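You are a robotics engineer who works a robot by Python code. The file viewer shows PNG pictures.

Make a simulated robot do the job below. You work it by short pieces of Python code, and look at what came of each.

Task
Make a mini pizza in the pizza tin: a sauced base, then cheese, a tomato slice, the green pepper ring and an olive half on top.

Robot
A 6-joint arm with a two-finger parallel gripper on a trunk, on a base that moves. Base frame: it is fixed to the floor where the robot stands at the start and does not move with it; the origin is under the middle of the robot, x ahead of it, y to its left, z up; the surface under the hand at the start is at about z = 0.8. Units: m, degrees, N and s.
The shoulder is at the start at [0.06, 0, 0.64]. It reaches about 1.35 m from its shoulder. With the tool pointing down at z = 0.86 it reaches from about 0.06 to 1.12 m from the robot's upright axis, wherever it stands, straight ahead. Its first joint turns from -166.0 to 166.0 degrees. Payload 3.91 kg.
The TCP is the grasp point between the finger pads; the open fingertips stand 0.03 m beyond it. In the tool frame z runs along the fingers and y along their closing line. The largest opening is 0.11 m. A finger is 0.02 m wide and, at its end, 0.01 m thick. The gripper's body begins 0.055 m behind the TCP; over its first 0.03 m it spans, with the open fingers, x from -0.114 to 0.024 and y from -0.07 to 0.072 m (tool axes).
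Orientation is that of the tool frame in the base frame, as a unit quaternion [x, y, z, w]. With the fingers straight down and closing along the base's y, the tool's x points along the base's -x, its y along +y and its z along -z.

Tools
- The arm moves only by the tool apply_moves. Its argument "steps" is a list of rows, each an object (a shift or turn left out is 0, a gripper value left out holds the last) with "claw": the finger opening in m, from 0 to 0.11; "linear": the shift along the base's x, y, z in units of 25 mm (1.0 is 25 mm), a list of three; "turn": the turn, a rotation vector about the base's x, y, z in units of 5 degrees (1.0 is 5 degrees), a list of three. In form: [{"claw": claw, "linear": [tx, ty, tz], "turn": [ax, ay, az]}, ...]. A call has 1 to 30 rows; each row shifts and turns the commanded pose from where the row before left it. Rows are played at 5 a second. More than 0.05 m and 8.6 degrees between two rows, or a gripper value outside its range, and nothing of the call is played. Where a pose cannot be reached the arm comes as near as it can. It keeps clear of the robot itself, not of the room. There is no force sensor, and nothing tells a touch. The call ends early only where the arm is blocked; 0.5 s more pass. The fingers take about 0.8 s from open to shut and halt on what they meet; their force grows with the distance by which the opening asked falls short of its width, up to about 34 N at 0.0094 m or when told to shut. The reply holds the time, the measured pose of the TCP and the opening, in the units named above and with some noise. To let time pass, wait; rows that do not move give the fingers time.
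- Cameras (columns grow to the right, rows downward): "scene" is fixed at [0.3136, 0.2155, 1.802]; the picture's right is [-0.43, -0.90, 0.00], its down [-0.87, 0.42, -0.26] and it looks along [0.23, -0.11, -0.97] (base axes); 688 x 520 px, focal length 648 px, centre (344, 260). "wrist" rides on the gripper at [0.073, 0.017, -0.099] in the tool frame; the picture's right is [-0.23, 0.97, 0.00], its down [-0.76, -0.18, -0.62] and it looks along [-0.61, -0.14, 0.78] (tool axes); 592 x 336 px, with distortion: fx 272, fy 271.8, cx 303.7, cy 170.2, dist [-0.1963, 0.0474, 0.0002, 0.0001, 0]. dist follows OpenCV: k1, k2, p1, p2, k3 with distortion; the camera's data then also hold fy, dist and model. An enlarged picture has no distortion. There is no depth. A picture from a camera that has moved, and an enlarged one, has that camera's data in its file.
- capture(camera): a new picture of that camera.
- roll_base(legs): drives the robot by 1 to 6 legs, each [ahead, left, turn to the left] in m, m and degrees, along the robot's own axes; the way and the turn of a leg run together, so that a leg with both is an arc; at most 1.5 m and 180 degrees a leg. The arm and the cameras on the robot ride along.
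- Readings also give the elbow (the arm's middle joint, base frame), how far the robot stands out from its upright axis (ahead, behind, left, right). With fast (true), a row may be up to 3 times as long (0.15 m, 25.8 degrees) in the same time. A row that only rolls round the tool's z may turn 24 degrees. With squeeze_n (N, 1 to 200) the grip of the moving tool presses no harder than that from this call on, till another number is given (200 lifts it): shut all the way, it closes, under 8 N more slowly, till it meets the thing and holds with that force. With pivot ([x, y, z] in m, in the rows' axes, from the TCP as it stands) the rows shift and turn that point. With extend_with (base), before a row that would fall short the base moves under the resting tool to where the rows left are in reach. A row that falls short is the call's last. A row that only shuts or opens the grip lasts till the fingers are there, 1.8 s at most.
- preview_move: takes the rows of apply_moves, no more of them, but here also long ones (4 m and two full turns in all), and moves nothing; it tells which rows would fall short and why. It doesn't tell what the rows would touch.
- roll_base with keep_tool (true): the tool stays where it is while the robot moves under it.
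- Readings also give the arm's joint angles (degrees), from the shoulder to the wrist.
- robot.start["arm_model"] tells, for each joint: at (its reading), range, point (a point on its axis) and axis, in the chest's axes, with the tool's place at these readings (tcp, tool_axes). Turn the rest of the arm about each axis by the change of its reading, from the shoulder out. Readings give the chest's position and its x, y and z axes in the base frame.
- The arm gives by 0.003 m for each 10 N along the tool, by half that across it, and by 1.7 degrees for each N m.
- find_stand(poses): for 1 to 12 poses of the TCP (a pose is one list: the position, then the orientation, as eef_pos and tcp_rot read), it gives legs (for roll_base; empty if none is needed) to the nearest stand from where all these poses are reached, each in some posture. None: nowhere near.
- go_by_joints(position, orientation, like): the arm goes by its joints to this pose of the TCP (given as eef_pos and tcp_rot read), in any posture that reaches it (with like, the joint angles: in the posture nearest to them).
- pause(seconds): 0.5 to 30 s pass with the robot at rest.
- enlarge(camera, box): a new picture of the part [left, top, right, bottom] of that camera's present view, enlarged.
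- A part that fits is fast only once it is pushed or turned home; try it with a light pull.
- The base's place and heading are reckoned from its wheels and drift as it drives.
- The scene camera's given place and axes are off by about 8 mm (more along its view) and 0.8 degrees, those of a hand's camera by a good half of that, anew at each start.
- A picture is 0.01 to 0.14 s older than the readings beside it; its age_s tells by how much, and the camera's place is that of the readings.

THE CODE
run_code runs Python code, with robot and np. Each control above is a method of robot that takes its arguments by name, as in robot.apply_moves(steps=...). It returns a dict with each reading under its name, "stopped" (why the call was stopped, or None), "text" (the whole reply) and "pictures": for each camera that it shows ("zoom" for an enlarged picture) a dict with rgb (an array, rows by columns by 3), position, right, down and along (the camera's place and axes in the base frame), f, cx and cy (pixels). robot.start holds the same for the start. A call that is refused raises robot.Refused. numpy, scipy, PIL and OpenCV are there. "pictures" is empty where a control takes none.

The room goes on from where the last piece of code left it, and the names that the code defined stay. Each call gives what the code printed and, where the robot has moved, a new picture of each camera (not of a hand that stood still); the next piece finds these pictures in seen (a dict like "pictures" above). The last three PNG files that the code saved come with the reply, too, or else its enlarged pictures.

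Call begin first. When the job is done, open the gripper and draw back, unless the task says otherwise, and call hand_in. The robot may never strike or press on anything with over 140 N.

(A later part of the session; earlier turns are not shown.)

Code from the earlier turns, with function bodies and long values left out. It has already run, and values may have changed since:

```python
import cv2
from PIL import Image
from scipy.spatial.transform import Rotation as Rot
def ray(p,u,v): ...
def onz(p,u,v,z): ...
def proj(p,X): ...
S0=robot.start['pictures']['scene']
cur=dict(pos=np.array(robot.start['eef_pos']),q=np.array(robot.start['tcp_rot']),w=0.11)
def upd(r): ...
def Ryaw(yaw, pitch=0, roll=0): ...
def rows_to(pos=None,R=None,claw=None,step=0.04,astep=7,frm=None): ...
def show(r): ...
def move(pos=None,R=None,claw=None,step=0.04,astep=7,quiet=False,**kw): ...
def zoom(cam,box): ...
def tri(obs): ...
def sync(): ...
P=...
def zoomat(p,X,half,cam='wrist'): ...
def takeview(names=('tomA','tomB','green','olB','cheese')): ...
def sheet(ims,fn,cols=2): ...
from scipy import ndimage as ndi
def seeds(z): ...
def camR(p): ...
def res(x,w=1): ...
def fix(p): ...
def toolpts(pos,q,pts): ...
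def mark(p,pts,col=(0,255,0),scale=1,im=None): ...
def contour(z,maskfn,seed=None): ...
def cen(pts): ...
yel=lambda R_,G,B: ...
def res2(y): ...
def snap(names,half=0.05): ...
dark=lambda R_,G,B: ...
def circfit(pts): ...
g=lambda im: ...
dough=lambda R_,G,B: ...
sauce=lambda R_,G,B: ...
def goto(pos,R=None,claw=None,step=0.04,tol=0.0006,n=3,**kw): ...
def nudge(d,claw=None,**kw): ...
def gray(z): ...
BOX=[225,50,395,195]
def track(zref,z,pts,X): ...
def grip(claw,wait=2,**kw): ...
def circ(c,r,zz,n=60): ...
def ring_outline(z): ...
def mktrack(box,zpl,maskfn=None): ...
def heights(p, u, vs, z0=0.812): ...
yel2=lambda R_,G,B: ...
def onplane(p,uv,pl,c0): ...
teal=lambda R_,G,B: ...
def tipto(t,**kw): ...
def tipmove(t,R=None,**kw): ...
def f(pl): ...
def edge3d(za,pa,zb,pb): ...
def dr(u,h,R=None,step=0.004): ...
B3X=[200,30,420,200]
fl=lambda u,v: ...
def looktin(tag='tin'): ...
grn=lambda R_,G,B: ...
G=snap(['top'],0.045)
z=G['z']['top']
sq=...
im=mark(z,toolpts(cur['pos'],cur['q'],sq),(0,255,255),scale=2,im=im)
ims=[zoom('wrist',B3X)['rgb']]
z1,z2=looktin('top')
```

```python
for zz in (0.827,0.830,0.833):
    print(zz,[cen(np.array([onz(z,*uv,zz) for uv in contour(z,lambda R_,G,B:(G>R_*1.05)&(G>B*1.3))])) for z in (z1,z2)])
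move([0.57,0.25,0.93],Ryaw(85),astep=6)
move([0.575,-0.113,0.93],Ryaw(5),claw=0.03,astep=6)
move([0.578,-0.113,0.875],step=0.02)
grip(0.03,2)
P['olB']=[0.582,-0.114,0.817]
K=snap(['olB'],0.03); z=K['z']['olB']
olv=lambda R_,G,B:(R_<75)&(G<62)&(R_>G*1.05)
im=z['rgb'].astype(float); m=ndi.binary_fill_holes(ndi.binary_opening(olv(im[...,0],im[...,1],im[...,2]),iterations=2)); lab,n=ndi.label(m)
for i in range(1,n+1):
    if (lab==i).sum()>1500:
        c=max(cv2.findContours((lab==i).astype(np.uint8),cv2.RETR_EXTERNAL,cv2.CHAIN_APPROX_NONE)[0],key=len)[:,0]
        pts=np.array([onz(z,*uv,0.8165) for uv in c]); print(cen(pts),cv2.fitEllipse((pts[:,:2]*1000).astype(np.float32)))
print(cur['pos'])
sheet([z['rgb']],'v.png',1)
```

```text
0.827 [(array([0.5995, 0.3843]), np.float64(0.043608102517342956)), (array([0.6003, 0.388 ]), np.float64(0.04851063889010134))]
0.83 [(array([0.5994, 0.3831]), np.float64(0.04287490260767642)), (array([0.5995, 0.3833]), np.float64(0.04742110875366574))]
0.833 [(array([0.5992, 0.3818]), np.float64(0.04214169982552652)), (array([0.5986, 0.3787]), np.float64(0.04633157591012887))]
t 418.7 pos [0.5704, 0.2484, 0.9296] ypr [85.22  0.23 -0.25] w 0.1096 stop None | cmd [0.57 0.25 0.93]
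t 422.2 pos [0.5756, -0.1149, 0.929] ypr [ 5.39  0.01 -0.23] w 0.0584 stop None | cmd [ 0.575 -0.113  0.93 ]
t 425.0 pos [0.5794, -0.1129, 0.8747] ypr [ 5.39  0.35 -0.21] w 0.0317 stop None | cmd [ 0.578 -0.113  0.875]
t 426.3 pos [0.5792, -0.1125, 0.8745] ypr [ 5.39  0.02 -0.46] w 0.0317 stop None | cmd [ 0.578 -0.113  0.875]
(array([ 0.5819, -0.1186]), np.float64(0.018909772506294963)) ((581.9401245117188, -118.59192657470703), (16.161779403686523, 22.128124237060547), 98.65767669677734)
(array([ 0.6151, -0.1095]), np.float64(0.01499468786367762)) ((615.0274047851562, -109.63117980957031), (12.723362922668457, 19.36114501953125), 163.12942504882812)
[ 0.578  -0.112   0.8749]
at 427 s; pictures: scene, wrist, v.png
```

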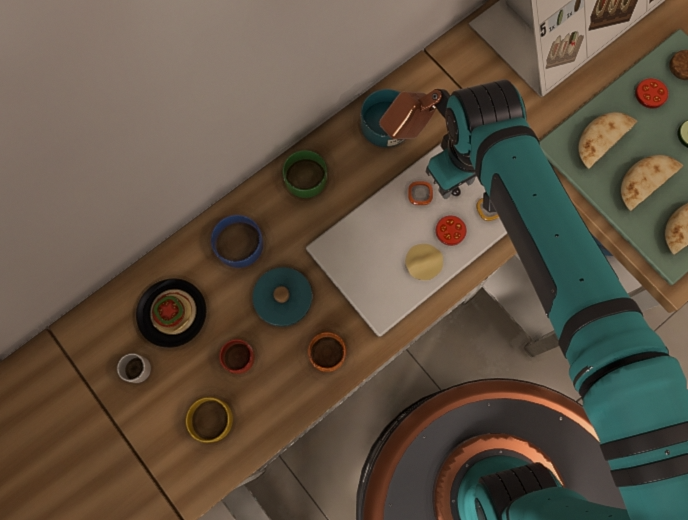

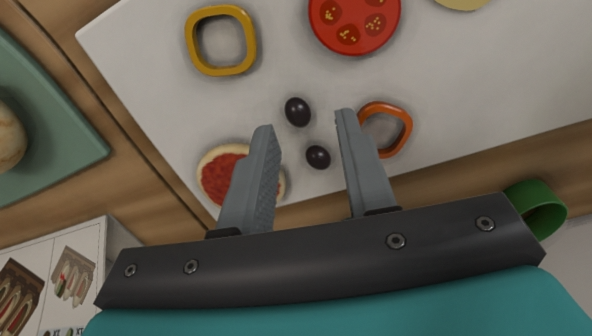

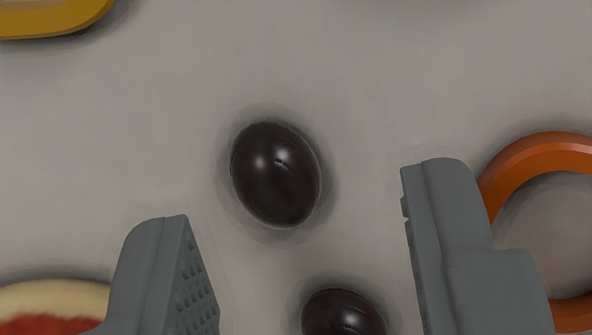

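```python
move([0.5812,-0.1188,0.855],Ryaw(8.5),step=0.01)
move([0.5812,-0.1188,0.8448],step=0.004)
B4X=[255,85,355,170]
ims=[zoom('wrist',B4X)['rgb']]
z=fix(zoom('wrist',B4X)); im=z['rgb'].astype(float)
c=contour(z,olv); pts=np.array([onz(z,*uv,0.8165) for uv in c]); print(cen(pts),cur['pos'],cur['w'])
sheet(ims,'v.png',1)
```

```text
t 428.4 pos [0.5835, -0.1183, 0.854] ypr [ 9.06  0.36 -0.2 ] w 0.0313 stop None | cmd [ 0.5812 -0.1188  0.855 ]
t 429.6 pos [0.5846, -0.1189, 0.8452] ypr [ 9.06  0.47 -0.19] w 0.0313 stop None | cmd [ 0.5812 -0.1188  0.8448]
(array([ 0.5816, -0.1181]), np.float64(0.019646663442533227)) [ 0.5846 -0.1189  0.8452] 0.0313
at 430 s; pictures: scene, wrist, v.png
```

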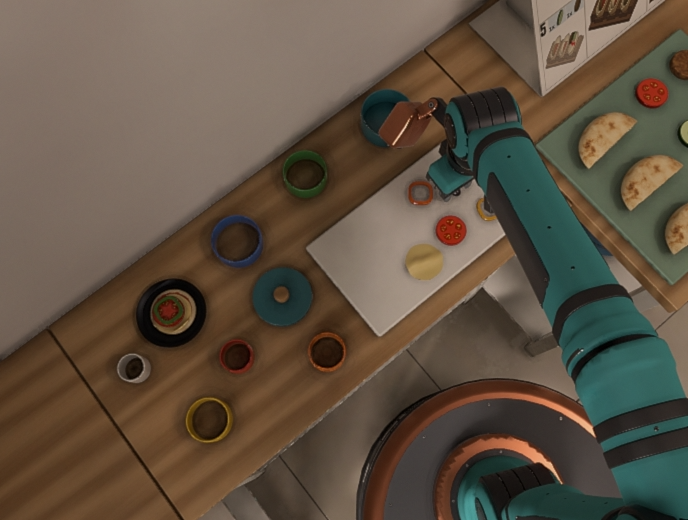

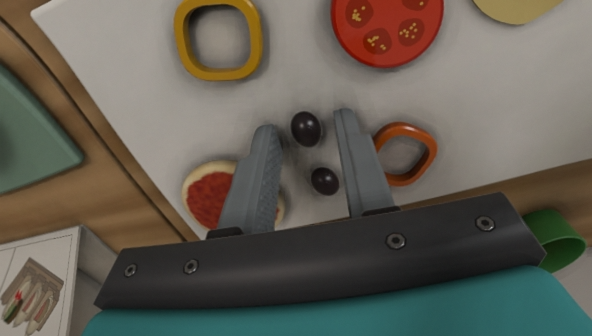

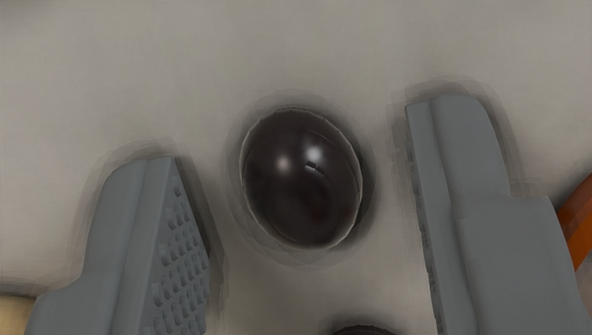

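```python
move([0.5792,-0.1185,0.8441],step=0.004)
grip(0.0,3,squeeze_n=8)
for i in range(2): upd(robot.pause(seconds=0.8)); print(cur['w'],cur['pos'])
ims=[zoom('wrist',B4X)['rgb']]
if cur['w']<0.018:
    move([0.5792,-0.1185,0.855],step=0.004); ims.append(zoom('wrist',B4X)['rgb'])
    upd(robot.pause(seconds=1.5)); print(cur['w']); ims.append(zoom('wrist',B4X)['rgb'])
sheet(ims,'v.png')
```

```text
t 431.0 pos [0.5815, -0.1179, 0.8429] ypr [ 9.06  0.37 -0.32] w 0.0309 stop None | cmd [ 0.5792 -0.1185  0.8441]
t 433.0 pos [0.5814, -0.1179, 0.8432] ypr [ 9.06  0.25 -0.21] w 0.0157 stop None | cmd [ 0.5792 -0.1185  0.8441]
0.0157 [ 0.5814 -0.1179  0.8432]
0.0157 [ 0.5813 -0.1179  0.8432]
t 435.7 pos [0.5811, -0.1184, 0.8535] ypr [ 9.06  0.25 -0.21] w 0.0157 stop None | cmd [ 0.5792 -0.1185  0.855 ]
0.0157
at 437 s; pictures: scene, wrist, v.png
```

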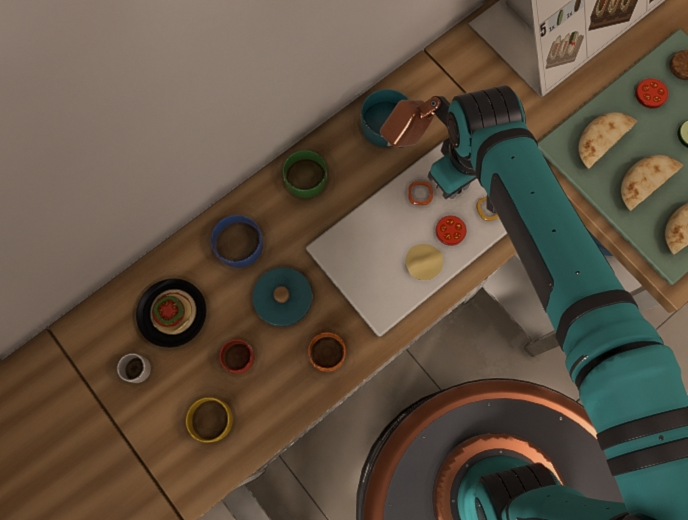

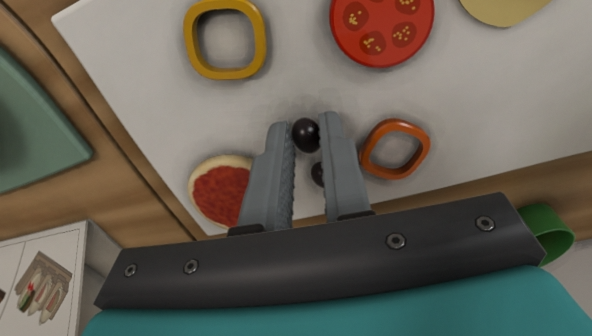

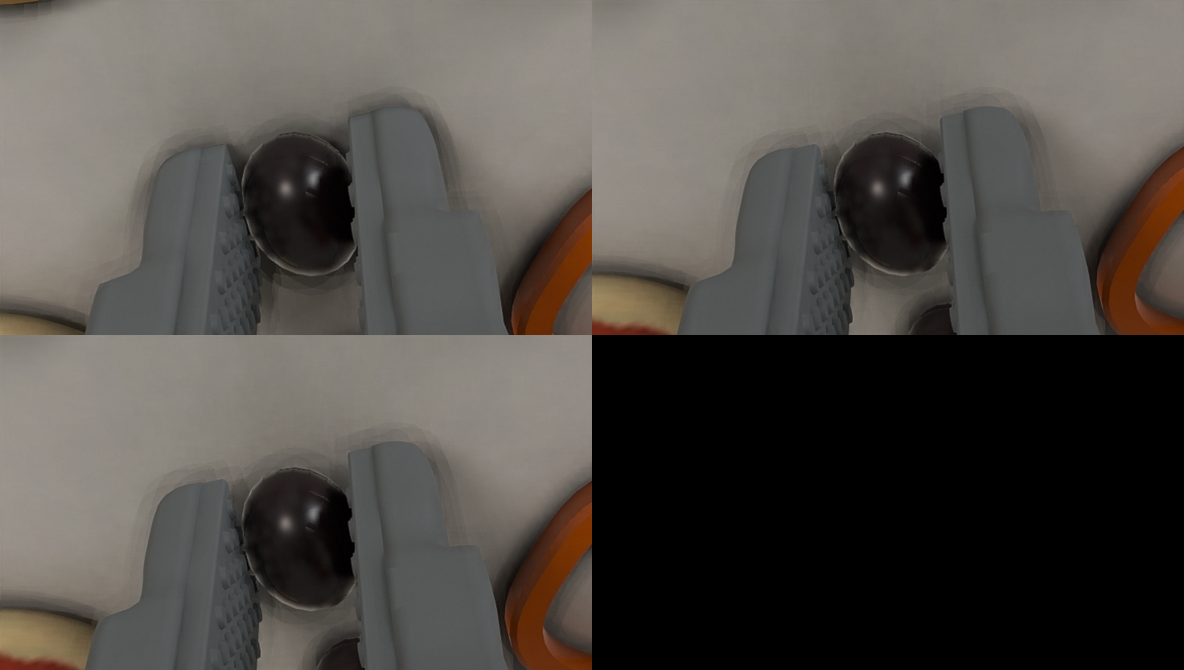

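```python
move([0.5792,-0.1185,0.92],step=0.015)
move([0.56,0.05,0.92],Ryaw(70),step=0.025,astep=5)
move([0.59,0.37,0.91],Ryaw(103),step=0.025,astep=4)
move([0.598,0.3827,0.873],step=0.012)
G=snap(['top'],0.04); z=G['z']['top']; print(cur['pos'],cur['w'])
Rr=Rot.from_euler('z',103,degrees=True)
sq=[[a,b,0] for a in np.linspace(-0.0145,0.0145,9) for b in(-0.0145,0.0145)]+[[b,a,0] for a in np.linspace(-0.0145,0.0145,9) for b in(-0.0145,0.0145)]
im=mark(z,np.array([0.5994,0.3831,0.8335])+Rr.apply(sq),(255,255,0),scale=2)
el=[[0.0105*np.cos(a),0.008*np.sin(a),0.0267] for a in np.linspace(0,6.28,24)]
im=mark(z,toolpts(cur['pos'],cur['q'],el),(0,255,255),scale=2,im=im)
Image.fromarray(im).save('v.png')
```

```text
t 438.6 pos [0.5816, -0.1178, 0.918] ypr [ 9.06  0.25 -0.21] w 0.0157 stop None | cmd [ 0.5792 -0.1185  0.92  ]
t 441.6 pos [0.5614, 0.0509, 0.9187] ypr [70.62 -0.05 -0.32] w 0.0157 stop None | cmd [0.56 0.05 0.92]
t 445.5 pos [0.5933, 0.3721, 0.9077] ypr [103.4    0.32   0.04] w 0.0157 stop None | cmd [0.59 0.37 0.91]
t 446.6 pos [0.5993, 0.3839, 0.8701] ypr [103.4    0.32   0.04] w 0.0157 stop None | cmd [0.598  0.3827 0.873 ]
[0.5991 0.3837 0.8705] 0.0157
at 447 s; pictures: scene, wrist, v.png
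```

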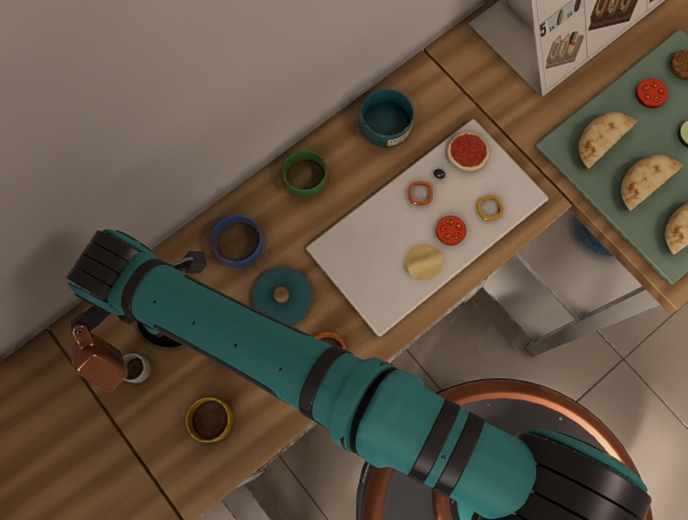

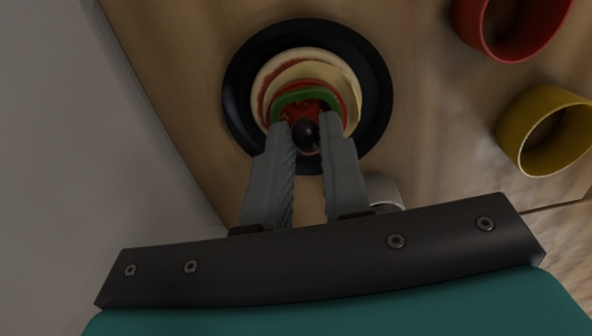

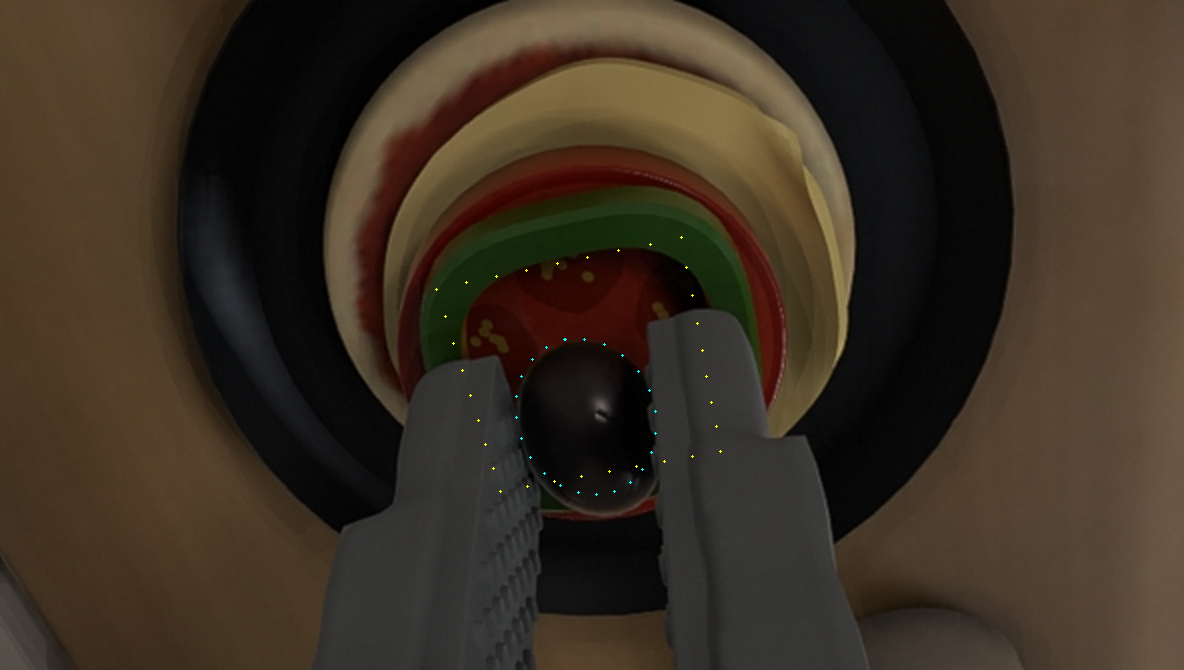

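```python
move([0.5978,0.3815,0.8662],step=0.002)
ims=[zoom('wrist',B4X)['rgb']]
grip(0.022,4); ims.append(zoom('wrist',B4X)['rgb'])
move([0.5978,0.3815,0.89],step=0.003)
z1,z2=looktin('top')
sheet(ims+[z1['rgb'],z2['rgb'][::-1,::-1]],'v.png')
```

```text
t 448.3 pos [0.6005, 0.3821, 0.8648] ypr [103.4    0.32   0.04] w 0.0157 stop None | cmd [0.5978 0.3815 0.8662]
t 449.6 pos [0.6006, 0.3824, 0.8647] ypr [103.4    0.39   0.13] w 0.0218 stop None | cmd [0.5978 0.3815 0.8662]
t 451.6 pos [0.6001, 0.3837, 0.8882] ypr [103.4    0.39   0.13] w 0.0218 stop None | cmd [0.5978 0.3815 0.89  ]
t 452.4 pos [0.5932, 0.3865, 0.9031] ypr [103.24   0.02  -0.16] w 0.1101 stop None | cmd [0.592 0.386 0.905]
t 454.8 pos [0.5807, 0.2913, 0.8986] ypr [ 90.36 -24.91  -0.49] w 0.1101 stop None | cmd [0.578 0.29  0.9  ]
at 455 s; pictures: scene, wrist, v.png
```

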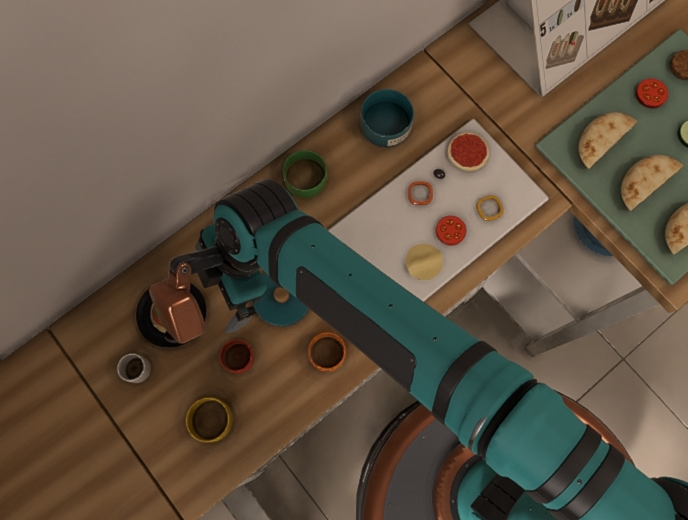

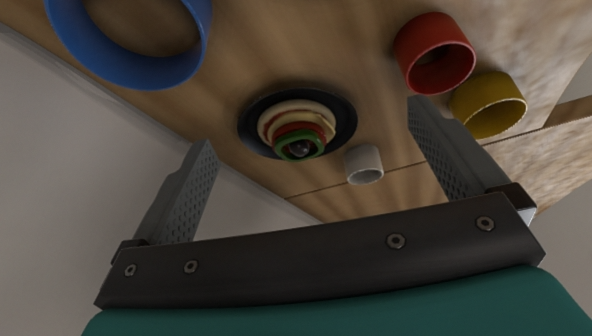

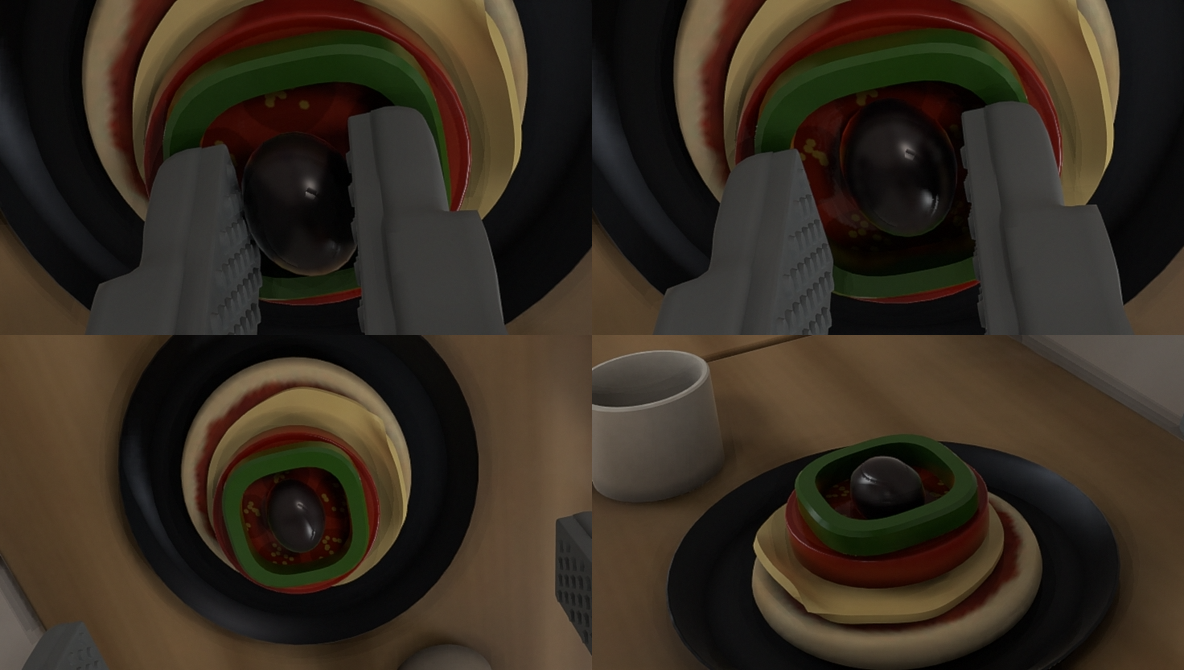

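```python
move([0.52,0.22,1.0],Ryaw(70),astep=6)
move([0.40,-0.25,1.10],Ryaw(0),astep=6,claw=0.11)
upd(robot.pause(seconds=8))
S1=robot.capture(camera='scene')['pictures']['scene']
a=S0['rgb'].astype(float); b=S1['rgb'].astype(float); b*=a[:400,:400].mean()/b[:400,:400].mean()
d=np.clip(np.abs(a-b).max(2)*3,0,255).astype(np.uint8)
sheet([S0['rgb'],S1['rgb'],np.dstack([d]*3),zoom('scene',[115,268,230,358])['rgb']],'v.png')
```

```text
t 457.8 pos [0.5234, 0.2218, 0.9993] ypr [70.37  0.04 -0.25] w 0.1101 stop None | cmd [0.52 0.22 1.  ]
t 460.9 pos [0.4031, -0.2505, 1.0986] ypr [ 0.57  0.23 -0.11] w 0.1101 stop None | cmd [ 0.4  -0.25  1.1 ]
at 469 s; pictures: scene, wrist, v.png
```

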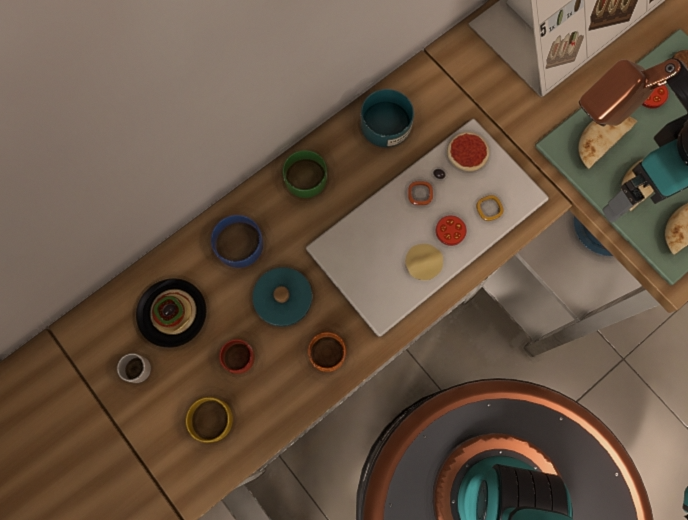

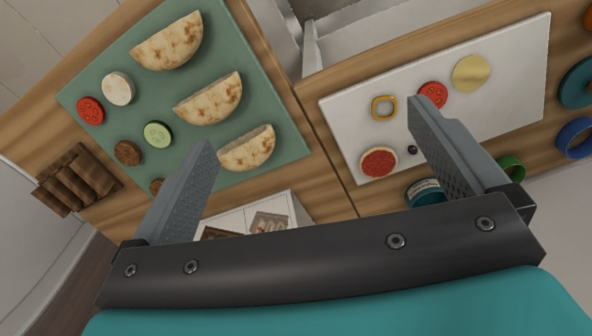

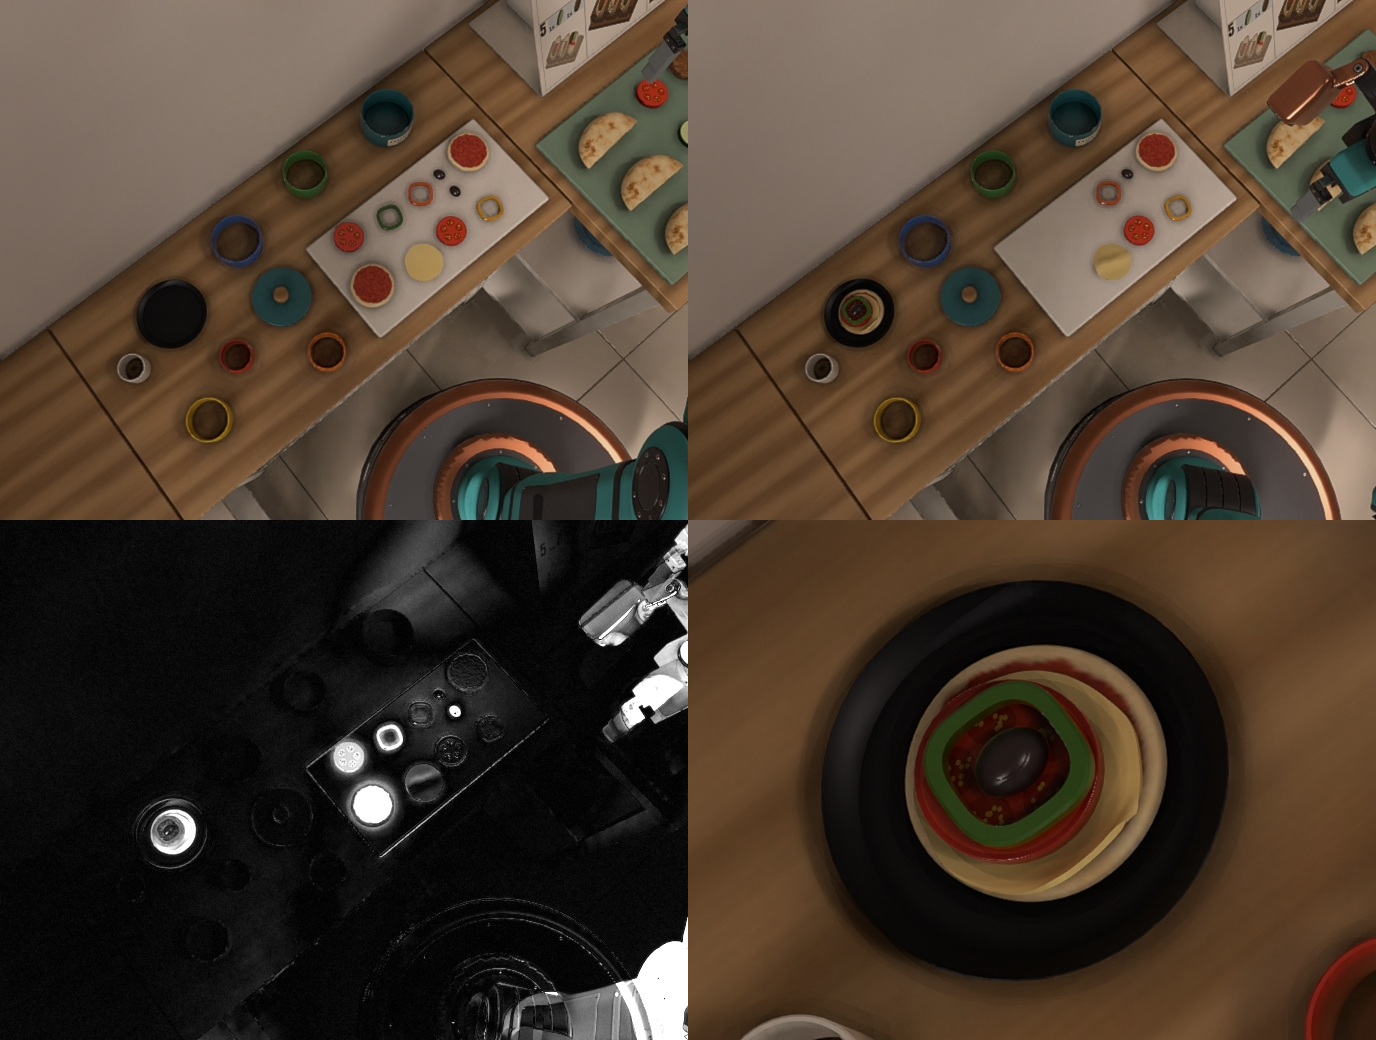

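Request:
hand_in()

```text
Handed in.
```

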